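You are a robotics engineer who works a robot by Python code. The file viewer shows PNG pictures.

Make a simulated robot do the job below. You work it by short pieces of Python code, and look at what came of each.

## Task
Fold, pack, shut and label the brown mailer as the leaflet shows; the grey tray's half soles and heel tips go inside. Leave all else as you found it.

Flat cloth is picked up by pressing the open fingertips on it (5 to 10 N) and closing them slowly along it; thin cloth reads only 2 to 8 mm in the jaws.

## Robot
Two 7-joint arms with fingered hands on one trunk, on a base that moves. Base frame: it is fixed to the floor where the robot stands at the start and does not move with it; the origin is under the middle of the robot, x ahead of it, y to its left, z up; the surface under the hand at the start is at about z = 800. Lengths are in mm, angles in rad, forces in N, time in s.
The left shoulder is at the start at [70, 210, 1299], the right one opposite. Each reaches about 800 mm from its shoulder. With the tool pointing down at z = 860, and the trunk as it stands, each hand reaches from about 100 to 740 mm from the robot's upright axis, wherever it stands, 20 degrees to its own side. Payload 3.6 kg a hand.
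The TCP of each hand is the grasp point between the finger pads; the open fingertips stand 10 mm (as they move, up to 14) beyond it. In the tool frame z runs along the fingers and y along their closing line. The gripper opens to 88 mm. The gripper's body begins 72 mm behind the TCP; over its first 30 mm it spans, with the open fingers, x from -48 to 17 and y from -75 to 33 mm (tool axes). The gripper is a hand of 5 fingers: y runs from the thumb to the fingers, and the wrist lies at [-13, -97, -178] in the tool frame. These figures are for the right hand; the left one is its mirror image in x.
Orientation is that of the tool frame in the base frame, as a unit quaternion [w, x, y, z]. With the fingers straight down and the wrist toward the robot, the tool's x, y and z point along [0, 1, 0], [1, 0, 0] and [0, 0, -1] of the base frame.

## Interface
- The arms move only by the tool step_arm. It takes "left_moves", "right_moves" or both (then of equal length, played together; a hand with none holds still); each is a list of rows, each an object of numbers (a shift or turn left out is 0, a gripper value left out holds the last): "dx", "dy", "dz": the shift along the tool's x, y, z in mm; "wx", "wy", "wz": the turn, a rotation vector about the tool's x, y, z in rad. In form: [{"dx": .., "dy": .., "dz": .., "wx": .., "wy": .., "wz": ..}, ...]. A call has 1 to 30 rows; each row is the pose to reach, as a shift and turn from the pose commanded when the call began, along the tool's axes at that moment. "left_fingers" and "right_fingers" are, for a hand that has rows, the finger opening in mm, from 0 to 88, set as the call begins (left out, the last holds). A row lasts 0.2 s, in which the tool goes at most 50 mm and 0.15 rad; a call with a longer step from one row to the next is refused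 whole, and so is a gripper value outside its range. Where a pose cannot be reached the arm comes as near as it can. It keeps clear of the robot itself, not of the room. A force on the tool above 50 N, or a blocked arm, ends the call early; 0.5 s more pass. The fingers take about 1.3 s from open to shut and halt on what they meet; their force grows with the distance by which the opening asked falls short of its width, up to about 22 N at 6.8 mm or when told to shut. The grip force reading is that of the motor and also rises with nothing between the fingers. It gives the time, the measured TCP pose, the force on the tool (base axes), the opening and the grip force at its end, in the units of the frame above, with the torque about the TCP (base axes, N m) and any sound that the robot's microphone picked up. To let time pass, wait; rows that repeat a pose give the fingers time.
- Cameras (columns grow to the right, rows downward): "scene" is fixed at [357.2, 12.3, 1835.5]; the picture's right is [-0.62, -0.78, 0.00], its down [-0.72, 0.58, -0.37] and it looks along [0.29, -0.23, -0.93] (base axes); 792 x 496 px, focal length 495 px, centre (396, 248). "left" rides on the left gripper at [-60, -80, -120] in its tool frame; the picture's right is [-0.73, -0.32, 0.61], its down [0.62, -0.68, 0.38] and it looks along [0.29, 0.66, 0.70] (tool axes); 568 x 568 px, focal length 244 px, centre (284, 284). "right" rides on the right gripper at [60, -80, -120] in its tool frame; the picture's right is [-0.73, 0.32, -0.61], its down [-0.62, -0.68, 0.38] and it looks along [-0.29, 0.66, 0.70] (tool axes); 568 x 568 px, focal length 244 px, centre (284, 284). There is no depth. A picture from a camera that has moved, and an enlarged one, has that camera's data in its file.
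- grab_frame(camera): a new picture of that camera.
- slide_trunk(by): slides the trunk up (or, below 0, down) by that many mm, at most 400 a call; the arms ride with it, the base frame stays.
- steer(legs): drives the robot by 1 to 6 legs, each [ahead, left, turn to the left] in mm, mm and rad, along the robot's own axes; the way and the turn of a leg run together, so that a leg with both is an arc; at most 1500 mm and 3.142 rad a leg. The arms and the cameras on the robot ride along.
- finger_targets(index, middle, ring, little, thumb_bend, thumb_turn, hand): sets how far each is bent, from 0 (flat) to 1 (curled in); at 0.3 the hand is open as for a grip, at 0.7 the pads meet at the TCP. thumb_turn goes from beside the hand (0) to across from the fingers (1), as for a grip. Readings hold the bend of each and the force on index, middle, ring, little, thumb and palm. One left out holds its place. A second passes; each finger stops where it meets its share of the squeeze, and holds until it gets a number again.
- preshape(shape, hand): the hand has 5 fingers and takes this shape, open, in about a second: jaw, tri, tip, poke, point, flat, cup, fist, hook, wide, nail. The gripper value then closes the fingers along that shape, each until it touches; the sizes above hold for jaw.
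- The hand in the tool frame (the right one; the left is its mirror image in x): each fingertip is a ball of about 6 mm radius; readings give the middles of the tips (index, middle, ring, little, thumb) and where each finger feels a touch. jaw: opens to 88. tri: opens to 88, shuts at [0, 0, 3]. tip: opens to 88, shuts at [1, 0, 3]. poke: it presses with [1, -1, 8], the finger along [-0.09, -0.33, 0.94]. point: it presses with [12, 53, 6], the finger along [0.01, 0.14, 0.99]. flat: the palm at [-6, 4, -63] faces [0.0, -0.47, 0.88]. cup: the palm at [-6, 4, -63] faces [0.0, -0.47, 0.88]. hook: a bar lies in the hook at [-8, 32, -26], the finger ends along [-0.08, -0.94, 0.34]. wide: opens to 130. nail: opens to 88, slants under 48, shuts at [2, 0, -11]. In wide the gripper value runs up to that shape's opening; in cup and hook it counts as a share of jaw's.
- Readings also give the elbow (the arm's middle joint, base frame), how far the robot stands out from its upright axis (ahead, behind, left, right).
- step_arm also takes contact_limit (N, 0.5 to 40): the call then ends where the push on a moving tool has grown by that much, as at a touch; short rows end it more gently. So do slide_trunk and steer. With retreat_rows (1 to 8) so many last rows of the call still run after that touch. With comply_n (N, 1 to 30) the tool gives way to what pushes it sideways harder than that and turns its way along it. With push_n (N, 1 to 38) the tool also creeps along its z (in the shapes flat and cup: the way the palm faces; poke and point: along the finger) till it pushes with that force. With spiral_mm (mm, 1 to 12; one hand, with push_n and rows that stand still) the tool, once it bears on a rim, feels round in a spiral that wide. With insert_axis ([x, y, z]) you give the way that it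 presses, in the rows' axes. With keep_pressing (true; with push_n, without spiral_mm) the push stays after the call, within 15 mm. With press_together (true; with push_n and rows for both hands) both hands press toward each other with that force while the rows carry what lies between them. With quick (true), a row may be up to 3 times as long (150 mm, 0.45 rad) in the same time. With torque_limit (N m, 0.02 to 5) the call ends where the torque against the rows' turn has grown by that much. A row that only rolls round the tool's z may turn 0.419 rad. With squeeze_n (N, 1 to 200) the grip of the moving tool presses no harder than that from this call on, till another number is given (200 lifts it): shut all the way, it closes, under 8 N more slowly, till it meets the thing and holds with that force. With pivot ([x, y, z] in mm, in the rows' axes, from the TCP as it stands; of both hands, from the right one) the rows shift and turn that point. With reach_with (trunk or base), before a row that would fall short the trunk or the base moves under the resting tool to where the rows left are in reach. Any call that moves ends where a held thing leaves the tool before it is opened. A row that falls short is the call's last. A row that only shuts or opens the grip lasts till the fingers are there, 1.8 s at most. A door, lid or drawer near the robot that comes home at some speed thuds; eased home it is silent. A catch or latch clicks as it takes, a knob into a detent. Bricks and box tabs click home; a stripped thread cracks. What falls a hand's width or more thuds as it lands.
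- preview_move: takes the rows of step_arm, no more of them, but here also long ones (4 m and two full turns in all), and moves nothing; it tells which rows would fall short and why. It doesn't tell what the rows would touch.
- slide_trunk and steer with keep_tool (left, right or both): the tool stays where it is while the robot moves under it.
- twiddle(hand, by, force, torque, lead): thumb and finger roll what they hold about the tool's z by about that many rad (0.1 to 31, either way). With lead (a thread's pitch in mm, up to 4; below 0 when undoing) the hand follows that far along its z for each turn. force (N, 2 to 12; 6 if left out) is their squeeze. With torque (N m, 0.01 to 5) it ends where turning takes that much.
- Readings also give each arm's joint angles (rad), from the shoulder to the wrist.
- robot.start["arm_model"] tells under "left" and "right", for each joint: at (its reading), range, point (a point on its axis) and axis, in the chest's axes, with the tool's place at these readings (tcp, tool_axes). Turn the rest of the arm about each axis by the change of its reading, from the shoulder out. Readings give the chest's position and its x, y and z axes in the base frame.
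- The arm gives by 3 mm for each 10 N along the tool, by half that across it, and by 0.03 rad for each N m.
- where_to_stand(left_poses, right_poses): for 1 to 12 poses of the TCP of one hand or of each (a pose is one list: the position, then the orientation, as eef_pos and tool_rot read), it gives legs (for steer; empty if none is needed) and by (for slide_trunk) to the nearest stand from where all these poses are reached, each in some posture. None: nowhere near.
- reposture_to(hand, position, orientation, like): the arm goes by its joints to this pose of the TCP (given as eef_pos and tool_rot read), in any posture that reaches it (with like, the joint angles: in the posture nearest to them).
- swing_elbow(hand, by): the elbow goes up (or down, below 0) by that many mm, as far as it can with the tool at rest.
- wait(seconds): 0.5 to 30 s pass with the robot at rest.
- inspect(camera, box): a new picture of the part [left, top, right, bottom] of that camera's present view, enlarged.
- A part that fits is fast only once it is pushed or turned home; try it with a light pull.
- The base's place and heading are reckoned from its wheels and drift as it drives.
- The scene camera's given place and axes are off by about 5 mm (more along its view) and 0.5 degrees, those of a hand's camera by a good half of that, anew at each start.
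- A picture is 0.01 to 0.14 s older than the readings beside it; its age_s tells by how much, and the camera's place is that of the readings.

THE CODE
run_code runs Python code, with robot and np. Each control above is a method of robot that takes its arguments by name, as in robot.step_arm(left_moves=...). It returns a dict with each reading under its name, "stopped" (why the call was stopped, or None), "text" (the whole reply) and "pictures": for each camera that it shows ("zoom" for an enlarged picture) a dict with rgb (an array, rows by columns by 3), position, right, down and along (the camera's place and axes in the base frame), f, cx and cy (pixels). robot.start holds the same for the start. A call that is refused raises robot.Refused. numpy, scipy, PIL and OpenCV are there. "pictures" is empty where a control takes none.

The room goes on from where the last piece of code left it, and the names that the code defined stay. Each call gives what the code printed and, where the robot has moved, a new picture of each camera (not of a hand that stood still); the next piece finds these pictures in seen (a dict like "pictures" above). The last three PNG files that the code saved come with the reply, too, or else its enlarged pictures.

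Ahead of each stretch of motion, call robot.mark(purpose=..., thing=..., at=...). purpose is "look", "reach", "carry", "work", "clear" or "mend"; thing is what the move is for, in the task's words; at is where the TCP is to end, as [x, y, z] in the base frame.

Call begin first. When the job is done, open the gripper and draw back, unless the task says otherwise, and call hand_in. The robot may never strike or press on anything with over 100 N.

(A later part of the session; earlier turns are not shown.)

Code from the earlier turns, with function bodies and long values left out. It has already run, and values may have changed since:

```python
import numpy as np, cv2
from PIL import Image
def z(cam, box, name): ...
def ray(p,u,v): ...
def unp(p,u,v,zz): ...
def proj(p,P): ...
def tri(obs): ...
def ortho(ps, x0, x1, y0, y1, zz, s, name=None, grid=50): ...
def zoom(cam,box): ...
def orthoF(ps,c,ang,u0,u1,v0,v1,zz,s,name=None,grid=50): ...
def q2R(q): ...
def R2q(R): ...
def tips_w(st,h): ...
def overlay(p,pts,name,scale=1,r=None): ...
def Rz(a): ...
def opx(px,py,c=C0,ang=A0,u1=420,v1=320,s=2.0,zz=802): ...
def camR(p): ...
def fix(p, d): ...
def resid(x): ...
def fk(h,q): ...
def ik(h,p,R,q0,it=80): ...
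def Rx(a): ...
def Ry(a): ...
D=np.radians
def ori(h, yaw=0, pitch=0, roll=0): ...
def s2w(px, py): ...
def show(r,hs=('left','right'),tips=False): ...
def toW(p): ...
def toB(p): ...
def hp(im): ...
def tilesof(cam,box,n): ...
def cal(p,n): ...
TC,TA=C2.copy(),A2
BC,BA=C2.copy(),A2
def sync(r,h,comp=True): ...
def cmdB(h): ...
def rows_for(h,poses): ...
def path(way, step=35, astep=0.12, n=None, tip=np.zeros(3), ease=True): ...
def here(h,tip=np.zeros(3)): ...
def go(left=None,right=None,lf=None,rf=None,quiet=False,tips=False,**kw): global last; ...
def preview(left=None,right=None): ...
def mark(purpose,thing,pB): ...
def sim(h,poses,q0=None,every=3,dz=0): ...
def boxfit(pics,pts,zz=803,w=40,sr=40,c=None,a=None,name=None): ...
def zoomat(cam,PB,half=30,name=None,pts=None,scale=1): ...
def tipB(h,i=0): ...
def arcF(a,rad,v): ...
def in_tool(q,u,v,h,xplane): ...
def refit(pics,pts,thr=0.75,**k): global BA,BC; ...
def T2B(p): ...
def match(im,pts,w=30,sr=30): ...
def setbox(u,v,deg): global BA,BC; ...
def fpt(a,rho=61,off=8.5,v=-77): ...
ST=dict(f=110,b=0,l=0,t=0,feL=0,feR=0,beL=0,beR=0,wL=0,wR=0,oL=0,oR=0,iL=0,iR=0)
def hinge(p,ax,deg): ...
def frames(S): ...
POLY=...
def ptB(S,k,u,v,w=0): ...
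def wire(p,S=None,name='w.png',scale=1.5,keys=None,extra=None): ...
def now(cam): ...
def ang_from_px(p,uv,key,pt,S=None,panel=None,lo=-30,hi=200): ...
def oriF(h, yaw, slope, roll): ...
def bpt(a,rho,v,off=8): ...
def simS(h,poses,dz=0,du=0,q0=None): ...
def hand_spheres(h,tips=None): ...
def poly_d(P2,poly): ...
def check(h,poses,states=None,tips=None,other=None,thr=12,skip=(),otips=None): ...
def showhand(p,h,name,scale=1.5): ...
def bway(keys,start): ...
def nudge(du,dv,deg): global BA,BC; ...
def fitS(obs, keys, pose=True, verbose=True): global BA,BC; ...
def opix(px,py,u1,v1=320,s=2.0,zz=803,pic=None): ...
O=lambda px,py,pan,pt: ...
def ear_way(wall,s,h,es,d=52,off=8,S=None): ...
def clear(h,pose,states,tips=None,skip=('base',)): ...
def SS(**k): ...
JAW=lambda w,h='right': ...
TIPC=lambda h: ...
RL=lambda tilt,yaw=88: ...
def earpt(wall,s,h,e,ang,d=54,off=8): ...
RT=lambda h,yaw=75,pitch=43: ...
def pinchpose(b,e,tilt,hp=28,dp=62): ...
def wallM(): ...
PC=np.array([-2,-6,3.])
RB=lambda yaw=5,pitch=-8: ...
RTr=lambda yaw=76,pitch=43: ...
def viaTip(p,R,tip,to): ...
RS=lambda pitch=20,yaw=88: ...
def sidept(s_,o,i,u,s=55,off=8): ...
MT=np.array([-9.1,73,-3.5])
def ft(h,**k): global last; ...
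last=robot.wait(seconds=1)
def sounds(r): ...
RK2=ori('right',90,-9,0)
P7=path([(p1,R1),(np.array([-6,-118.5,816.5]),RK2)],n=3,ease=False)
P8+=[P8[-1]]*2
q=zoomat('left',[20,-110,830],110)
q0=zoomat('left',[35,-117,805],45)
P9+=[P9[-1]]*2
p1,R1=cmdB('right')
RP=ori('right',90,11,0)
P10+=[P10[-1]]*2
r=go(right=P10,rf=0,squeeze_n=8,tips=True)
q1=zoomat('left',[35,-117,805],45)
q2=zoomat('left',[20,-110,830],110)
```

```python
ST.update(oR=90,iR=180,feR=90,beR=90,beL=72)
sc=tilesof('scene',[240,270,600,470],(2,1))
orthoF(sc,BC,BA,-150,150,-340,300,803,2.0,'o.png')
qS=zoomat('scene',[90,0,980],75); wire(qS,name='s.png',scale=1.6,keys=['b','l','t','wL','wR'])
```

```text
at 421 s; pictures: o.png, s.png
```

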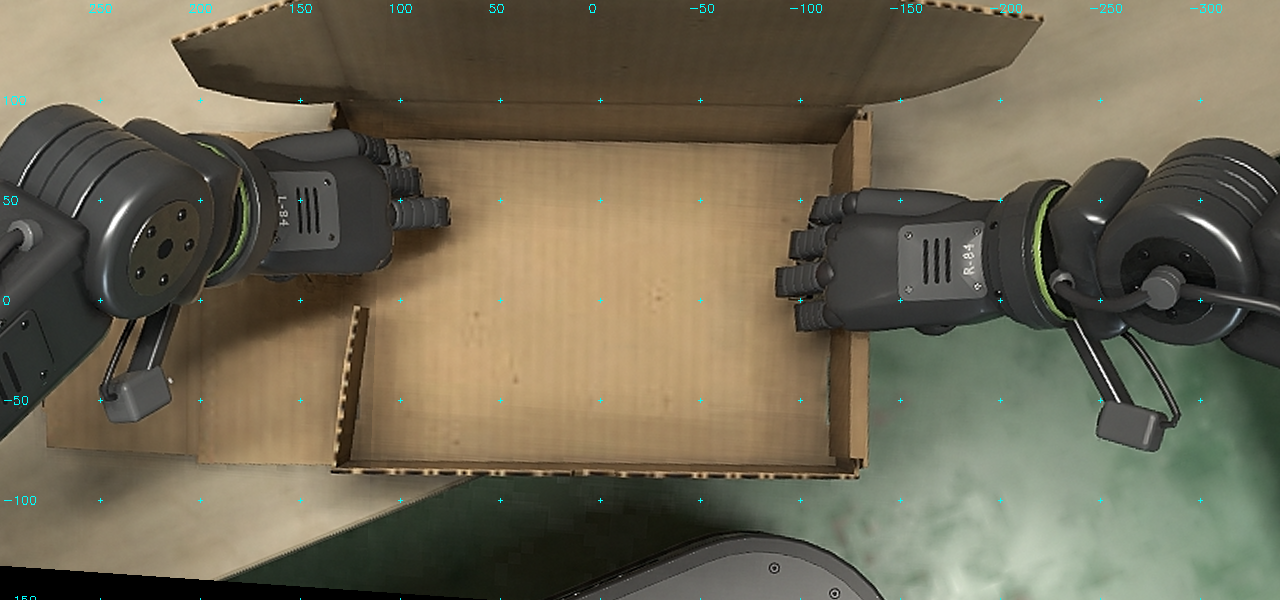

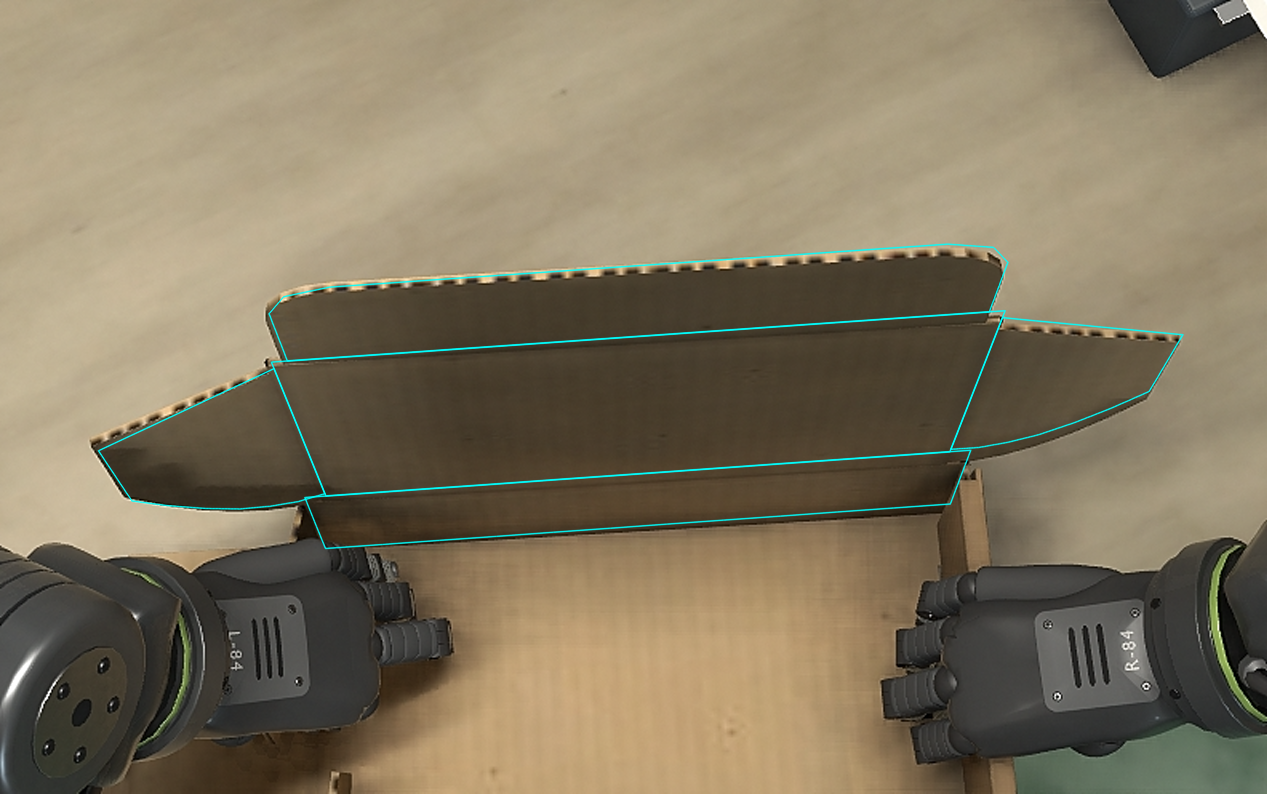

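```python
nudge(0.3,3.5,-0.6); ST.update(wL=13,b=85,l=0.5)
def boxT(): return (Rz(-TA)@np.r_[BC-TC,0])[:2],np.degrees(BA-TA)
def rigid(poses0,target,n,dz=lambda a:0):
    c0,a0=boxT(); t=np.arange(1,n+1)/n; t=0.5*t+0.5*(3*t**2-2*t**3); out={h:[] for h in poses0}
    for a in t:
        d=Rz(-D(a0))@np.r_[(np.array(target[:2])-c0)*a,0]; Rr=Rz(D(target[2]-a0)*a)
        for h,(p,R) in poses0.items(): out[h].append((Rr@p+d+[0,0,dz(a)],Rr@R))
    return out
pc0,RL0=here('left',PC); print(cmdB('left')[0],toB(last['left_eef_pos']),cmdB('right')[0],toB(last['right_eef_pos']))
RL1=Ry(-D(6))@ori('left',90,-5,0); pL1=pc0+[0,0,4]-RL1@PC
RR1=ori('right',90,-5,0); pR1=np.array([-4,-123.5,819.])
tgt=(-168,-15,15)
M=rigid({'left':(pL1,RL1),'right':(pR1,RR1)},tgt,12)
PL=path([cmdB('left'),(pL1,RL1)],n=4)+M['left']; PR=path([cmdB('right'),(pR1,RR1)],n=4)+M['right']
allk=tuple(POLY.keys()); check('left',PL,skip=allk,other=PR,thr=40); check('right',PR,skip=allk,other=PL,thr=40); preview(left=PL,right=PR)
```

```text
box in table frame [-153.2  -52.5] -22.53
[ 25.366 138.789 814.4  ] [ 26.301 139.196 819.1  ] [  -4.996 -124.559  807.   ] [  -3.092 -122.854  812.9  ]
left 16 rows: {'table': (0.4, 0, 'middle tip')}
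right 16 rows: {'table': (-0.4, 0, 'thumb tip')}
every row is in reach
left fingertips at the last pose, as now bent (base frame): [[443.0, 115.0, 814.0], [467.0, 64.0, 814.0], [478.0, 74.0, 815.0], [490.0, 78.0, 832.0], [453.0, 123.0, 819.0]]
right fingertips at the last pose, as now bent (base frame): [[434.0, -135.0, 816.0], [448.0, -133.0, 815.0], [462.0, -134.0, 817.0], [474.0, -130.0, 828.0], [440.0, -154.0, 818.0]]
at 421 s; pictures: scene
```

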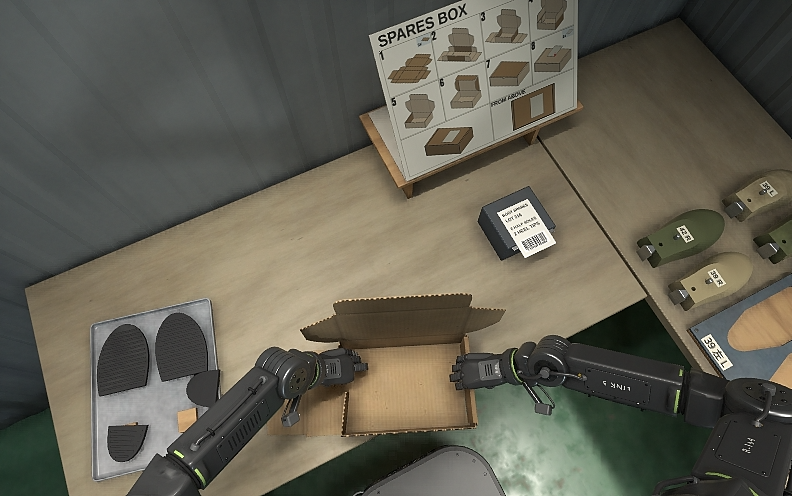

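```python
pL1=pc0+[0,0,4.5]-RL1@PC; pR1=np.array([-4,-123.5,815.])
M=rigid({'left':(pL1,RL1),'right':(pR1,RR1)},tgt,13)
PL=path([cmdB('left'),(pL1,RL1)],n=4)+M['left']; PR=path([cmdB('right'),(pR1,RR1)],n=4)+M['right']
mark('carry','brown mailer (turn it so the left side wall overhangs)',PR[-1][0])
r=go(left=PL,right=PR,rf=0,squeeze_n=20,quiet=True); print(r['stopped'],sounds(r))
if not r['stopped']: setbox(*tgt)
show(r,tips=True)
sc=tilesof('scene',[240,270,560,496],(2,1))
orthoF(sc,BC,BA,-150,150,-300,340,803,2.0,'o.png'); wire(now('scene'),name='s.png',scale=1.6)
```

```text
None []
t=424.6 stopped=None
 left: pB=[ 25.1 140.1 819.6] fB=[1.4 1.2 1.6] w=0.1 ff=[10.5, 0.1, 0.0, 0.1, 12.0, 0.1] q=[ 0.81  0.9  -1.66  1.99  0.7  -0.63 -0.01]
   tipsB=[(13.4, 134.3, 814.1), (34.3, 81.9, 814.0), (47.1, 92.7, 815.2), (59.8, 95.6, 832.7), (25.4, 142.6, 819.1)]
 right: pB=[  -2.1 -122.4  813.6] fB=[ 0.2 -1.3 -0.7] w=9.2 ff=[7.7, 3.6, 2.9, 1.0, 16.5, 0.0] q=[ 0.5   0.73 -1.    1.62 -1.76  1.15  1.87]
   tipsB=[(-7.9, -114.7, 811.6), (7.9, -113.5, 810.9), (20.1, -114.1, 813.1), (33.7, -112.0, 823.2), (-2.1, -130.3, 812.1)]
  left_touch: [[-10.8, 2.9, 5.1], None, None, None, [-1.0, 1.0, -0.9]]
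  right_touch: [[6.6, 5.1, 1.9], [-8.6, 4.5, 3.3], [-22.8, 5.2, 0.2], [-35.8, 3.9, -9.7], [0.4, -4.2, 0.8]]
  left joints allow a turn about the tool's z of: [3.491, -2.094]
  right joints allow a turn about the tool's z of: [1.222, -4.189]
at 425 s; pictures: scene, right, left, o.png, s.png
```

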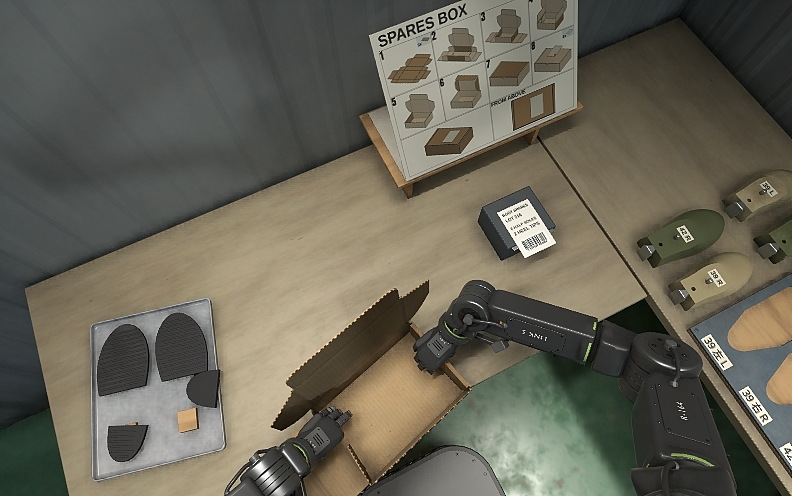

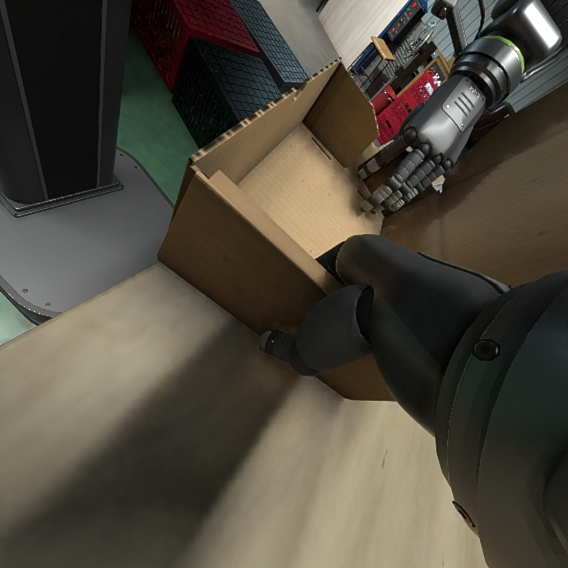

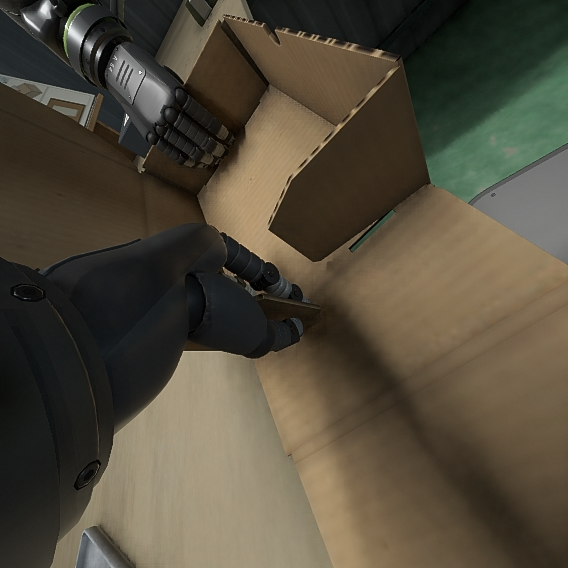

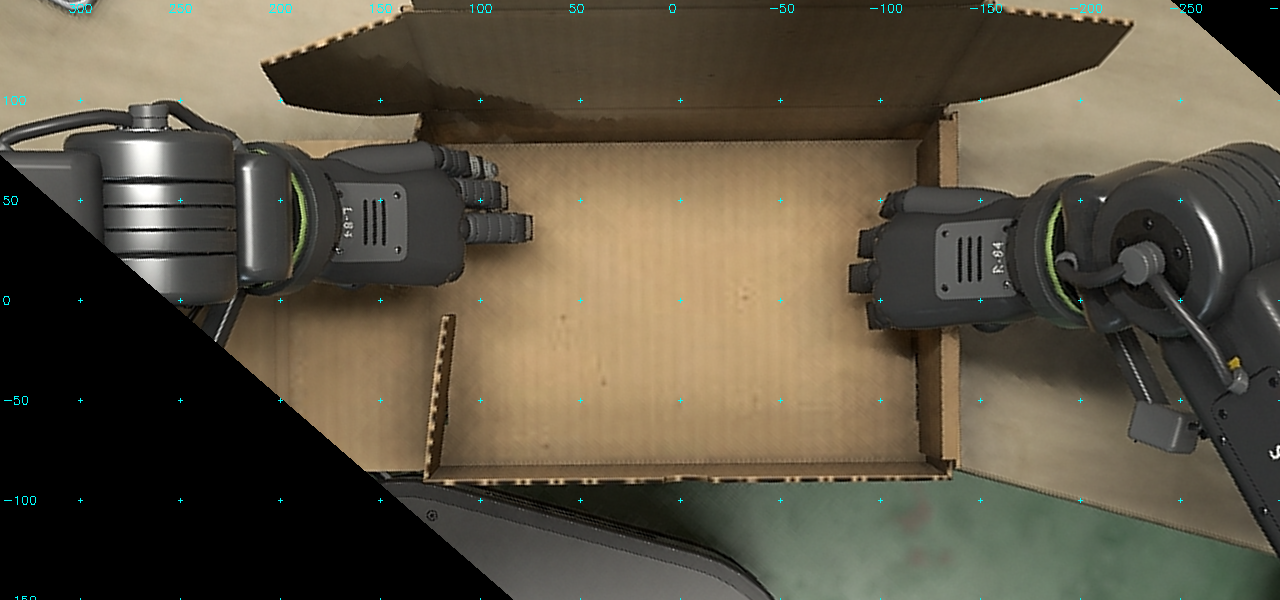

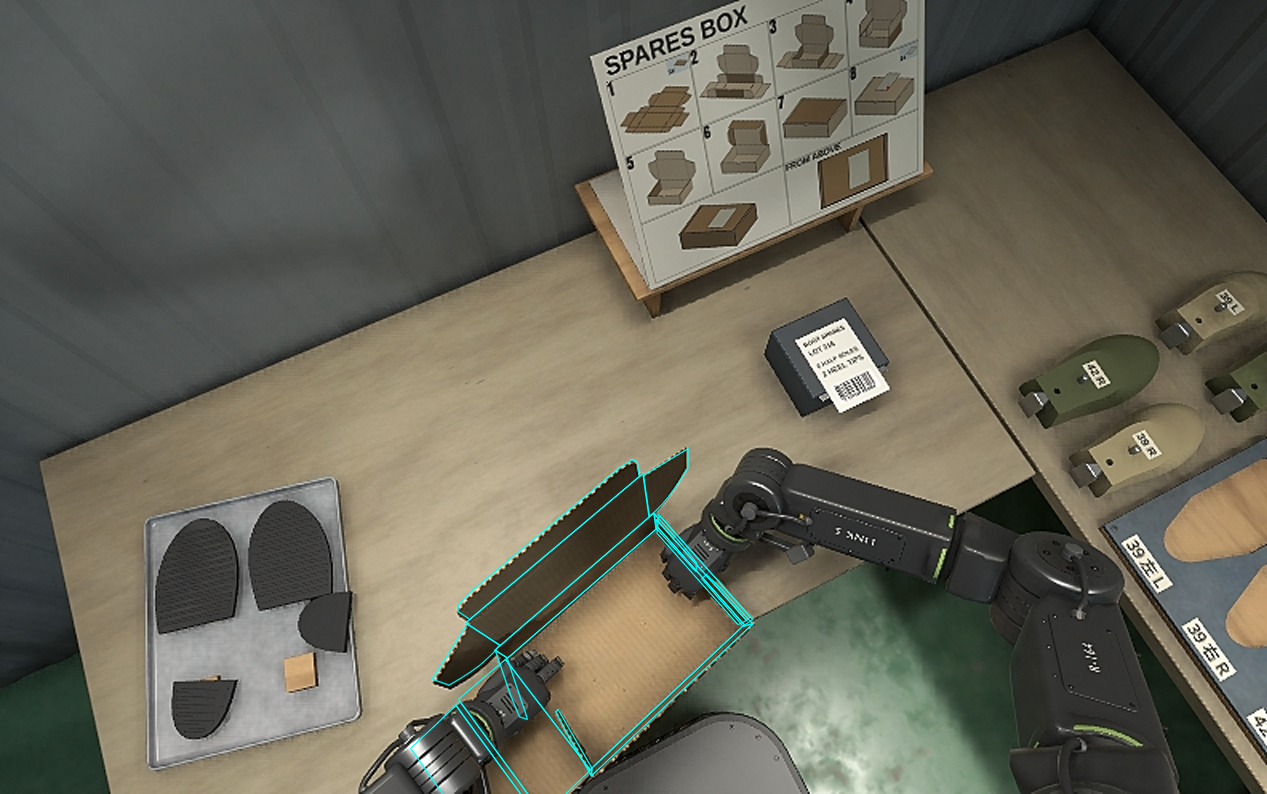

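```python
nudge(-0.5,-1,0.2); ST.update(beL=85,feL=98,f=86)
sync(last,'left')
RSL=lambda pitch=20,yaw=88: ori('left',yaw,pitch,0)
MTL=MT*[-1,1,1]; HSL=np.array([[6.7,70,-8],[-9.1,73,-3.5],[-25.5,71.2,-9.6],[-40.9,58,-24],[-0.6,-8.2,2.7]])*[-1,1,1]
p0,R0_=cmdB('left'); RW_=ori('left',90,0,0)
way=[(p0,R0_),(np.array([22,134,850.]),R0_),(np.array([26,140,886.]),RW_),(np.array([62,143,888.]),RW_),(np.array([70,143,888.]),RW_)]
PLw=path(way,step=20)
way2=[way[-1],(np.array([30,175,892.]),RW_),(np.array([-10,270,880.]),RSL(8)),(np.array([-38,360,815.]),RSL(17)),(np.array([-42,378,776.]),RSL(20))]
PLx=path(way2,step=38)
check('left',PLw,tips=JAW(36,'left'),thr=12); print([check('left',[x],tips=JAW(36,'left'),thr=0) for x in PLw[-3:]])
check('left',PLx[2:],tips=JAW(36,'left'),thr=25); check('left',PLx[-1:],tips=HSL,thr=45)
wayS=[viaTip(*way2[-1],np.zeros(3),MTL),(np.array([-34,292,778.]),RSL()),(np.array([-33,256,778.]),RSL())]
P1=path(wayS,step=20,tip=MTL)
wayS2=[wayS[-1]]+[(sidept(1,o,i,-33+o/4,s=53),RSL()) for o,i in [(3,1),(20,8),(40,20),(60,35),(75,50),(85,68),(89,86)]]
P2=path(wayS2,step=18,tip=MTL)
check('left',P1,tips=HSL,thr=25); check('left',P2,tips=HSL,skip=('iL','sL','oL'),thr=25); preview(left=PLw+PLx+P1+P2)
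```

```text
box in table frame [-168.2  -16.1] 15.2
left 8 rows: {'b': (7.9, 7, 'middle tip'), 'l': (-6.2, 7, 'ring'), 'beL': (5.0, 0, 'ring tip'), 'wL': (-16.5, 7, 'palm')}
left 1 rows: {'wL': (-8.0, 0, 'palm')}
left 1 rows: {'l': (-4.5, 0, 'little'), 'wL': (-14.6, 0, 'palm')}
left 1 rows: {'l': (-6.2, 0, 'ring'), 'wL': (-16.5, 0, 'palm')}
[None, None, None]
left 9 rows: {'wL': (13.5, 0, 'little')}
left 1 rows: {'table': (39.6, 0, 'little tip'), 'iL': (31.1, 0, 'middle tip')}
left 5 rows: {'table': (23.8, 4, 'little tip'), 'iL': (-1.1, 4, 'ring')}
left 20 rows: {'table': (23.8, 0, 'little tip'), 'feL': (21.9, 19, 'thumb tip')}
every row is in reach
left fingertips at the last pose, as now bent (base frame): [[395.0, 107.0, 860.0], [419.0, 60.0, 880.0], [431.0, 71.0, 876.0], [444.0, 81.0, 889.0], [405.0, 116.0, 860.0]]
at 425 s; pictures: scene
```

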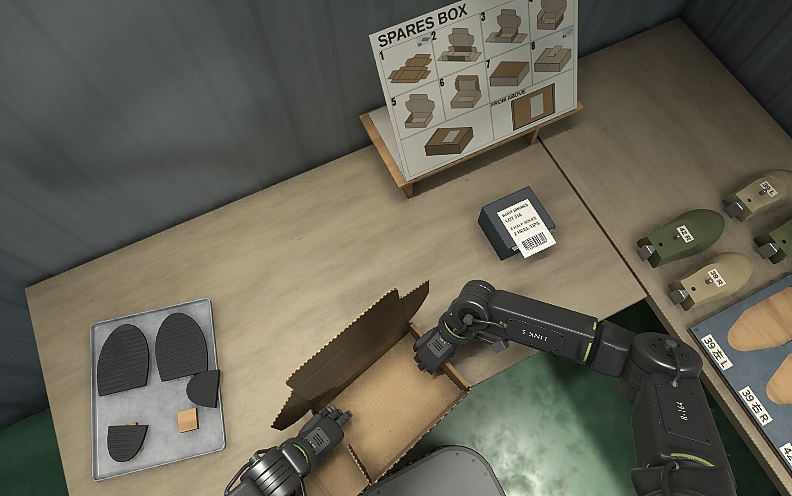

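```python
way=[(p0,R0_),(np.array([22,135,850.]),R0_),(np.array([24,145,888.]),RW_),(np.array([34,166,903.]),RW_),(np.array([66,168,905.]),RW_)]
PLw=path(way,step=20)
way2=[way[-1],(np.array([28,190,903.]),RW_),(np.array([-10,280,885.]),RSL(8)),(np.array([-38,362,815.]),RSL(17)),(np.array([-42,380,776.]),RSL(20))]
PLx=path(way2,step=38)
check('left',PLw,tips=JAW(36,'left'),thr=12)
pr,Rr_=cmdB('right')
mark('clear','back left ear of the mailer',PLw[-1][0])
r=go(left=[(p0,R0_)]*2,right=[(pr+[0,0,-3],Rr_),(pr+[0,0,-6],Rr_)],lf=36,quiet=True); print(r['stopped'])
r=go(left=PLw,tips=True)
wire(now('scene'),name='s.png',scale=1.6)
```

```text
left 9 rows: {'l': (4.2, 8, 'ring'), 'beL': (4.0, 3, 'middle tip'), 'wL': (-16.9, 7, 'palm')}
None
t=427.9 stopped=None
 left: pB=[ 65.1 167.  904.6] fB=[-1.4 -0.7 -0.7] w=36.2 ff=[0.0, 0.0, 0.0, 1.5, 0.1, 0.0] q=[ 1.07  1.08 -1.67  2.04  1.34 -0.6  -0.41]
   tipsB=[(58.3, 143.3, 900.7), (73.7, 143.2, 901.9), (87.5, 142.3, 904.1), (99.8, 139.6, 915.3), (64.7, 191.7, 901.4)]
 right: pB=[  -1.2 -120.   812.3] fB=[0.8 1.9 7.7] w=9.0 ff=[13.1, 4.6, 2.2, 0.0, 16.4, 0.1] q=[ 0.5   0.73 -1.    1.61 -1.76  1.14  1.87]
   tipsB=[(-6.8, -111.1, 809.4), (9.0, -111.1, 809.7), (20.6, -111.4, 811.9), (34.8, -111.1, 821.8), (-2.7, -127.1, 812.0)]
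  left_touch: [None, None, None, [43.5, 29.5, -22.9], None]
  right_touch: [[5.5, 6.5, 3.2], [-9.4, 4.5, 2.6], [-21.7, 4.1, -0.4], None, [-0.3, -4.0, 0.7]]
  left joints allow a turn about the tool's z of: [3.316, -1.222]
at 428 s; pictures: scene, left, s.png
```

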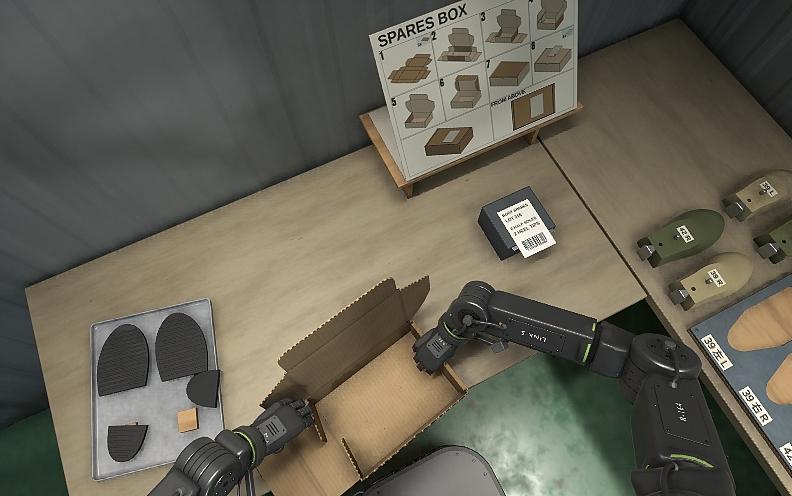

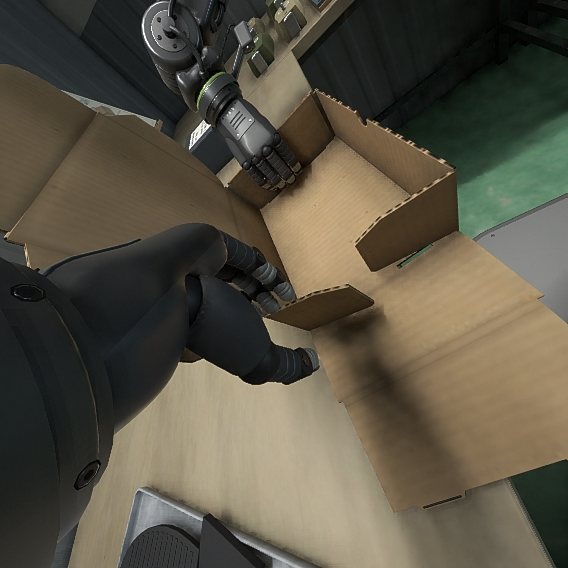

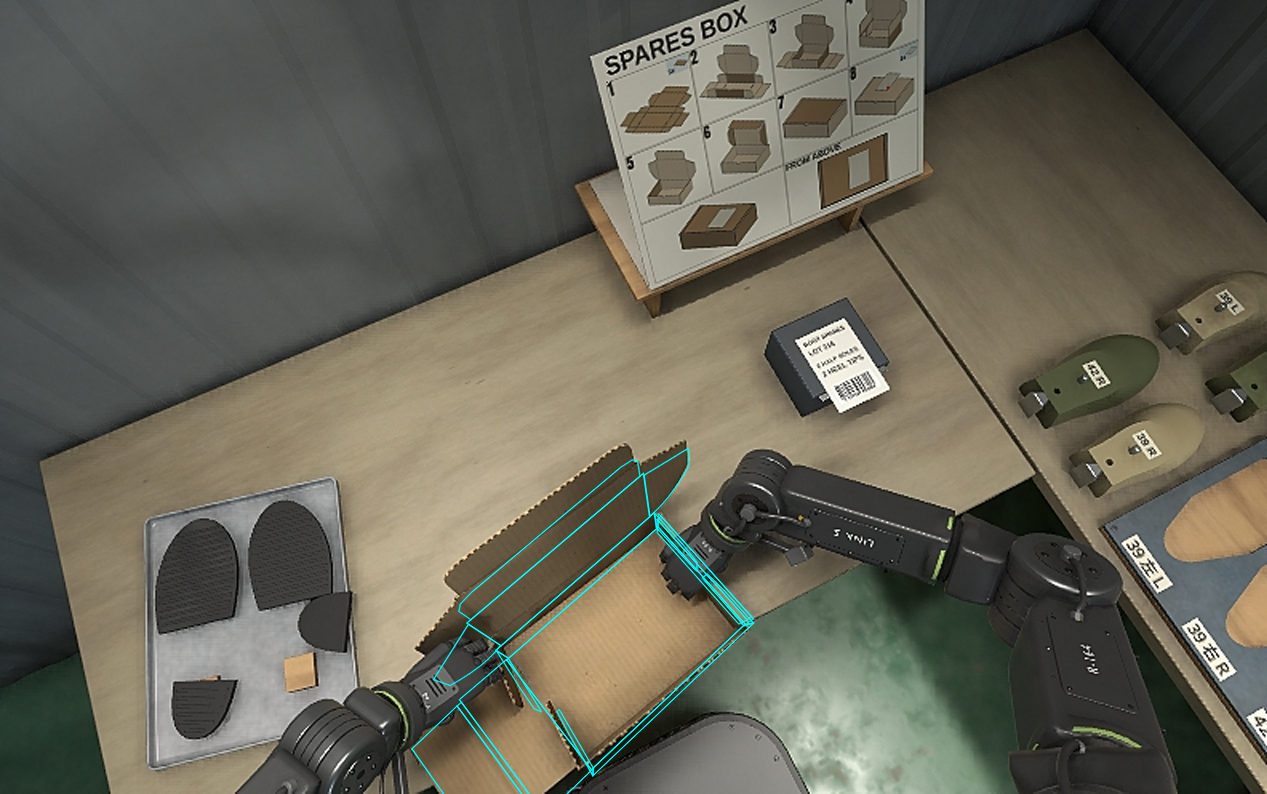

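```python
mark('reach','left side wall of the mailer',PLx[-1][0])
r=go(left=PLx,quiet=True)
ft('left',index=0.12,middle=0.14,ring=0.12,little=0.12,thumb_bend=0.68,thumb_turn=1.0); show(last,tips=True); print(cmdB('left')[0])
sc=tilesof('scene',[240,270,560,496],(2,1))
orthoF(sc,BC,BA,-150,150,-300,340,803,2.0,'o.png')
qS=zoomat('scene',[90,0,950],85); wire(qS,name='s.png',scale=1.6,keys=['b','l','t','wL','wR']); wire(now('left'),name='l.png')
```

```text
t=433.0 stopped=None
 left: pB=[-41.7 379.7 777.6] fB=[-0.6  0.5  0.2] w=62.3 ff=[0.1, 0.0, 0.0, 0.0, 0.1, 0.1] q=[-0.38  1.23 -0.65  1.53  2.75 -0.77 -2.45]
   tipsB=[(-48.3, 318.3, 807.6), (-30.3, 316.9, 802.4), (-15.2, 320.9, 805.8), (-0.0, 334.6, 818.1), (-42.0, 386.7, 772.3)]
 right: pB=[  -1.6 -120.4  812.4] fB=[-2.5  0.9  9.2] w=8.6 ff=[18.9, 4.3, 2.1, 0.0, 17.3, 0.0] q=[ 0.51  0.73 -1.    1.61 -1.77  1.14  1.87]
   tipsB=[(-6.0, -111.7, 809.1), (8.6, -111.6, 809.7), (21.8, -112.4, 811.7), (34.4, -111.6, 821.8), (-2.5, -127.3, 811.5)]
  left_mean force: [-0.19, -0.05, 0.21]
  right_mean force: [-2.03, 0.76, 9.36]
  right_touch: [[5.7, 6.3, 5.1], [-9.1, 5.1, 2.8], [-23.0, 4.1, -0.4], None, [0.5, -4.1, 1.1]]
[-42. 380. 776.]
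at 433 s; pictures: scene, left, o.png, s.png, l.png
```

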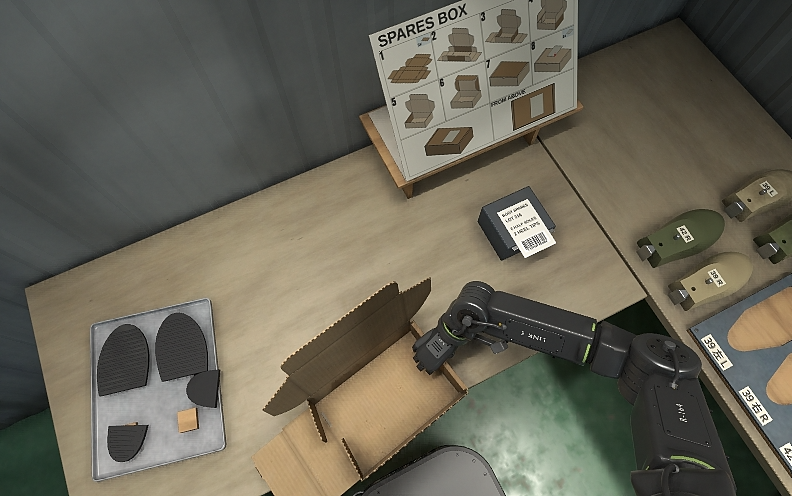

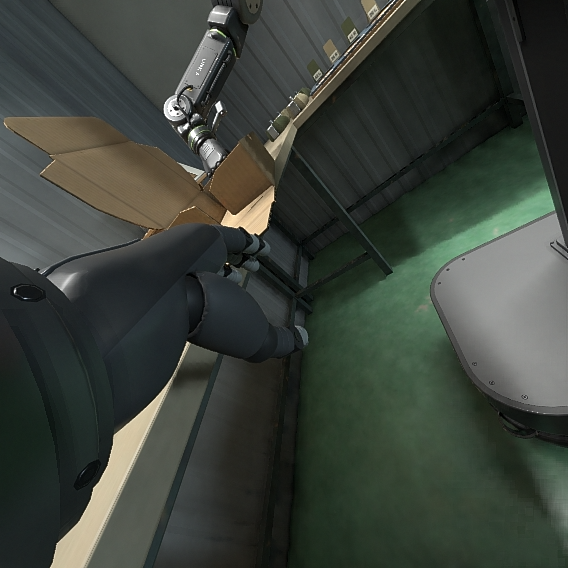

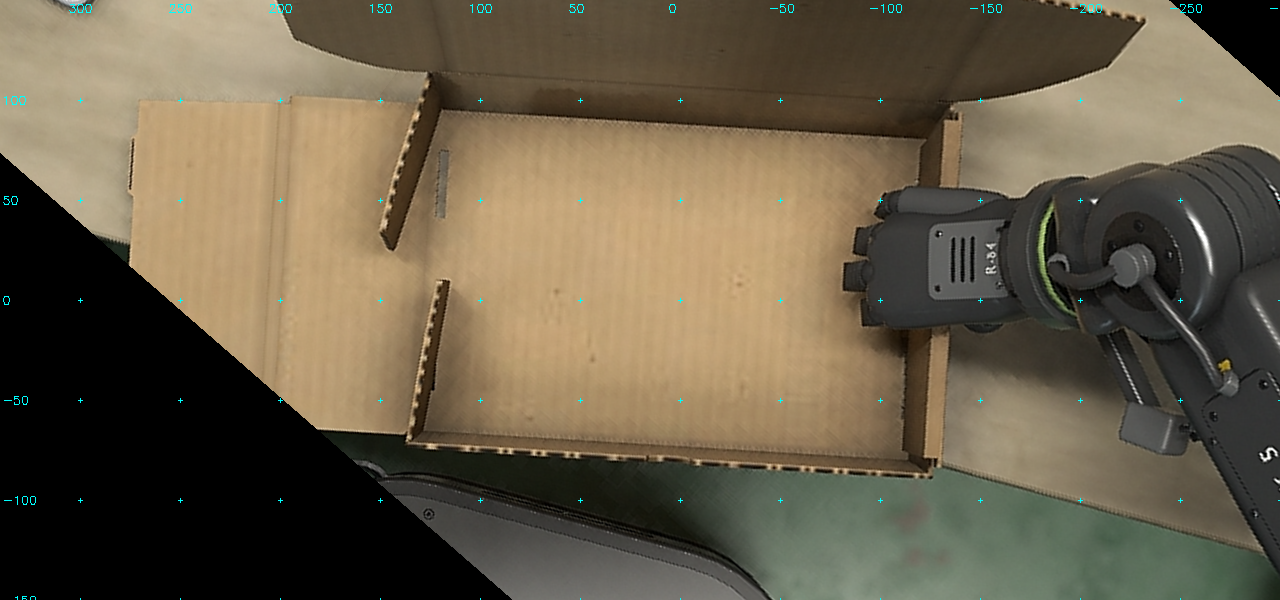

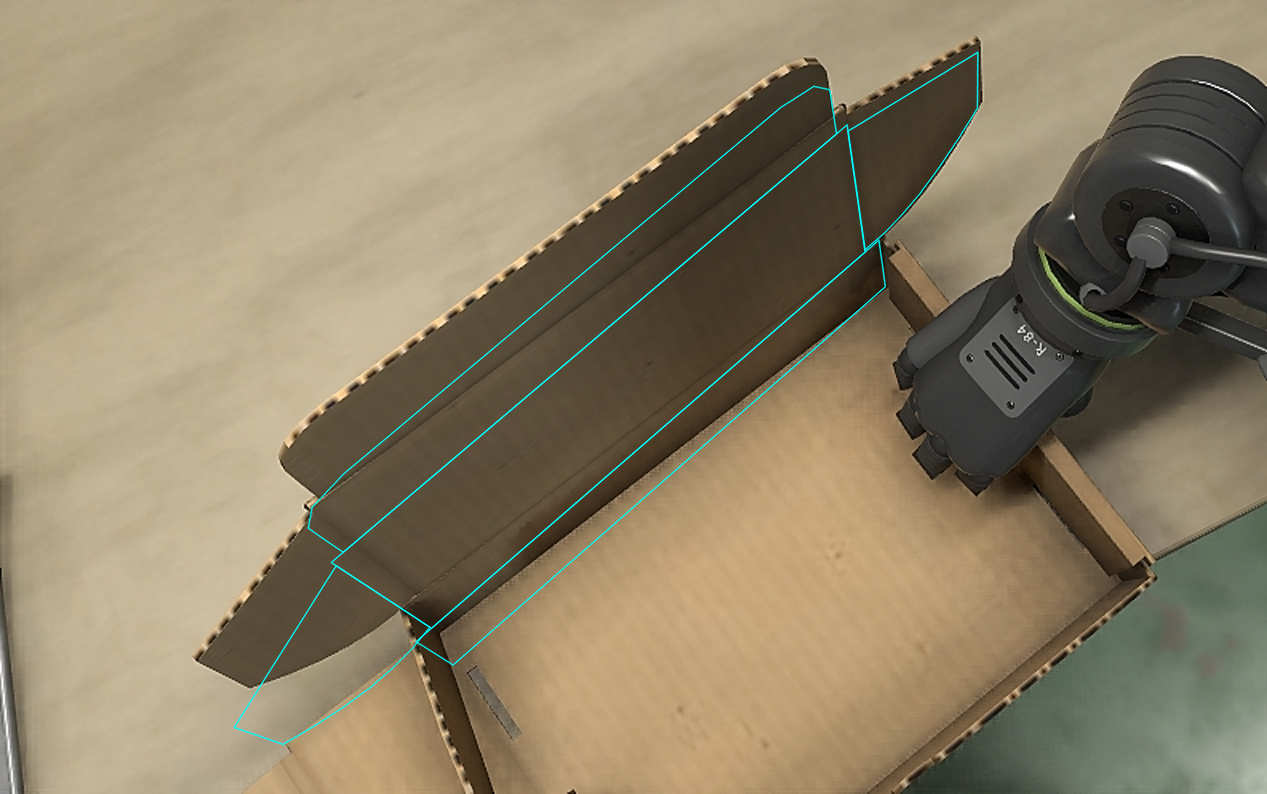

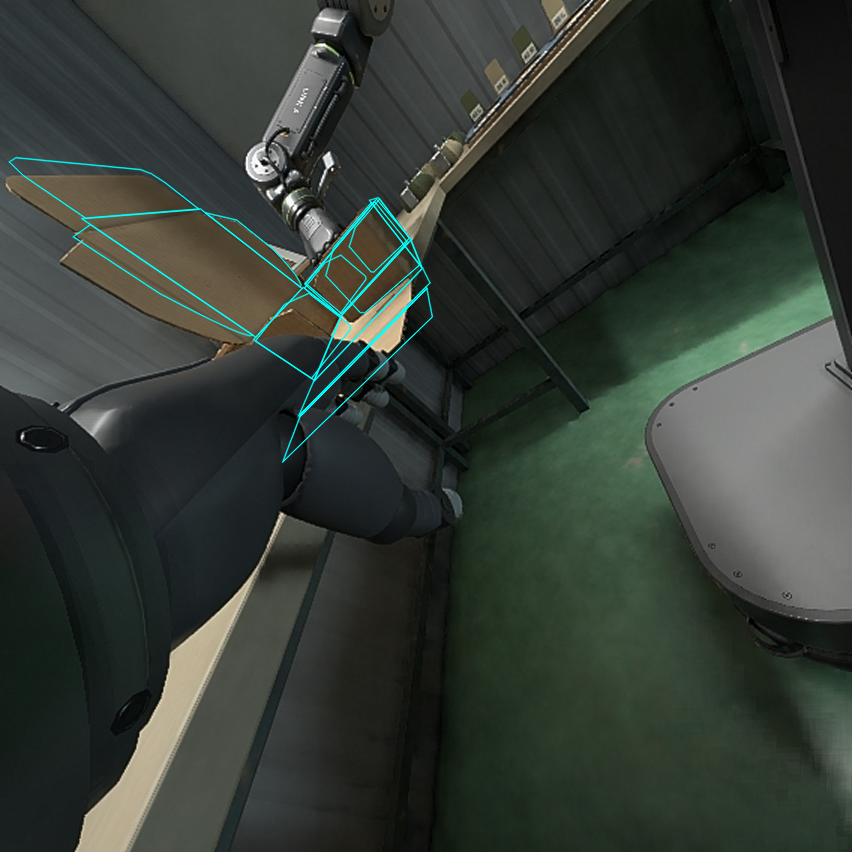

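```python
nudge(8,2.8,-3.4)
k=1.6
obs=[(qS,(195/k,659/k),'wL',(283.5,176)),(qS,(251/k,688/k),'wL',(222,176,1.5)),(qS,(306/k,506/k),'l',(311.7,115)),(qS,(843/k,107/k),'l',(311.7,-115)),(qS,(979/k,40/k),'wR',(283.5,-176)),(qS,(404/k,610/k),'b',(152.2,122.7)),(qS,(886/k,241/k),'b',(152.2,-122.7))]
fitS(obs,['b','l','wL','wR'],pose=False); ST['beL']=72
sync(last,'left'); HSL=np.array(last['left_fingertips']); MTL=HSL[1]; print(HSL)
R15=RSL(13,90)
way=[here('left',MTL),(np.array([-8,290,845.]),RSL(16)),(np.array([24,190,850.]),R15),(np.array([30,150,849.]),R15),(np.array([32,119,849.]),R15)]
Pa=path(way,step=30,tip=MTL)
way2=[way[-1],(np.array([26,180,850.]),R15),(np.array([-25,290,843.]),RSL(16)),(np.array([-46,312,805.]),RSL(19)),(np.array([-46,294,779.]),RSL()),(np.array([-45,256,778.]),RSL())]
Pb=path(way2,step=30,tip=MTL)
check('left',Pa,thr=15); check('left',Pb,thr=15,states=SS(beL=88)); preview(left=Pa+Pb)
```

```text
box in table frame [-161.2  -11.3] 11.8
{'b': 86.9, 'l': -4.3, 'wL': 8.3, 'wR': 1.1} res mm [0.8 1.1 1.  0.5 0.8 1.3 0.5]
[[ -8.1  67.7  -7.8]
 [  9.8  67.7  -2.2]
 [ 25.   65.4  -6.6]
 [ 40.6  57.  -22.6]
 [ -0.1  -8.4   2.6]]
left 11 rows: {'beL': (-5.6, 10, 'ring')}
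left 13 rows: {'table': (12.5, 12, 'little tip'), 'beL': (4.9, 0, 'middle tip'), 'iL': (-2.2, 12, 'index')}
every row is in reach
left fingertips at the last pose, as now bent (base frame): [[383.0, 240.0, 783.0], [401.0, 238.0, 778.0], [416.0, 243.0, 781.0], [431.0, 257.0, 794.0], [389.0, 309.0, 747.0]]
at 433 s; pictures: scene
```

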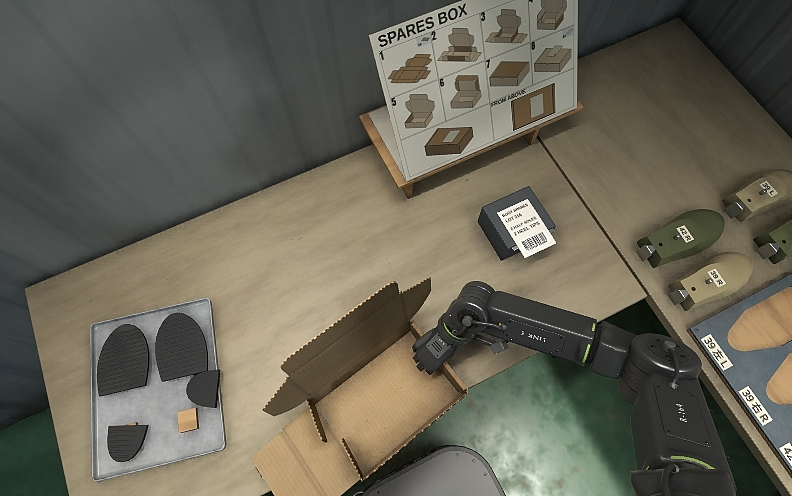

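```python
way[-1]=(np.array([32,121,849.]),R15); way2[0]=way[-1]
Pa=path(way,step=30,tip=MTL); Pb=path(way2,step=30,tip=MTL)
mark('mend','back left ear of the mailer',Pa[-1][0])
r=go(left=Pa,quiet=True)
mark('reach','left side wall of the mailer',Pb[-1][0])
r=go(left=Pb,tips=True); ST['beL']=87
wire(now('scene'),name='s.png',scale=1.6); wire(now('right'),name='r.png',keys=['base','beL','feL','oL','iL'])
```

```text
t=439.1 stopped=None
 left: pB=[-56.9 318.9 751.4] fB=[ 0.7  1.2 -0.5] w=64.7 ff=[0.1, 0.6, 0.0, 0.0, 0.0, 0.0] q=[-0.3   1.02 -0.57  1.48  2.37 -0.8  -2.19]
   tipsB=[(-61.9, 257.0, 785.5), (-45.4, 252.5, 778.4), (-28.5, 256.9, 786.0), (-14.7, 274.1, 794.9), (-57.2, 325.5, 746.3)]
 right: pB=[  -2.5 -123.7  812.2] fB=[-2.7 -0.5  8.2] w=8.7 ff=[17.4, 4.9, 2.0, 0.0, 17.9, 0.0] q=[ 0.5   0.73 -1.    1.61 -1.77  1.14  1.87]
   tipsB=[(-6.7, -114.6, 809.4), (7.1, -114.3, 809.5), (20.4, -114.3, 811.5), (32.9, -112.6, 821.5), (-0.8, -130.6, 811.7)]
  left_touch: [None, [8.7, 63.4, -43.2], None, None, None]
  right_touch: [[4.9, 7.4, 3.9], [-8.9, 4.8, 3.1], [-22.9, 4.1, -0.5], None, [-1.3, -4.2, 1.0]]
  left joints allow a turn about the tool's z of: [3.84, -2.094]
at 439 s; pictures: scene, left, s.png, r.png
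```

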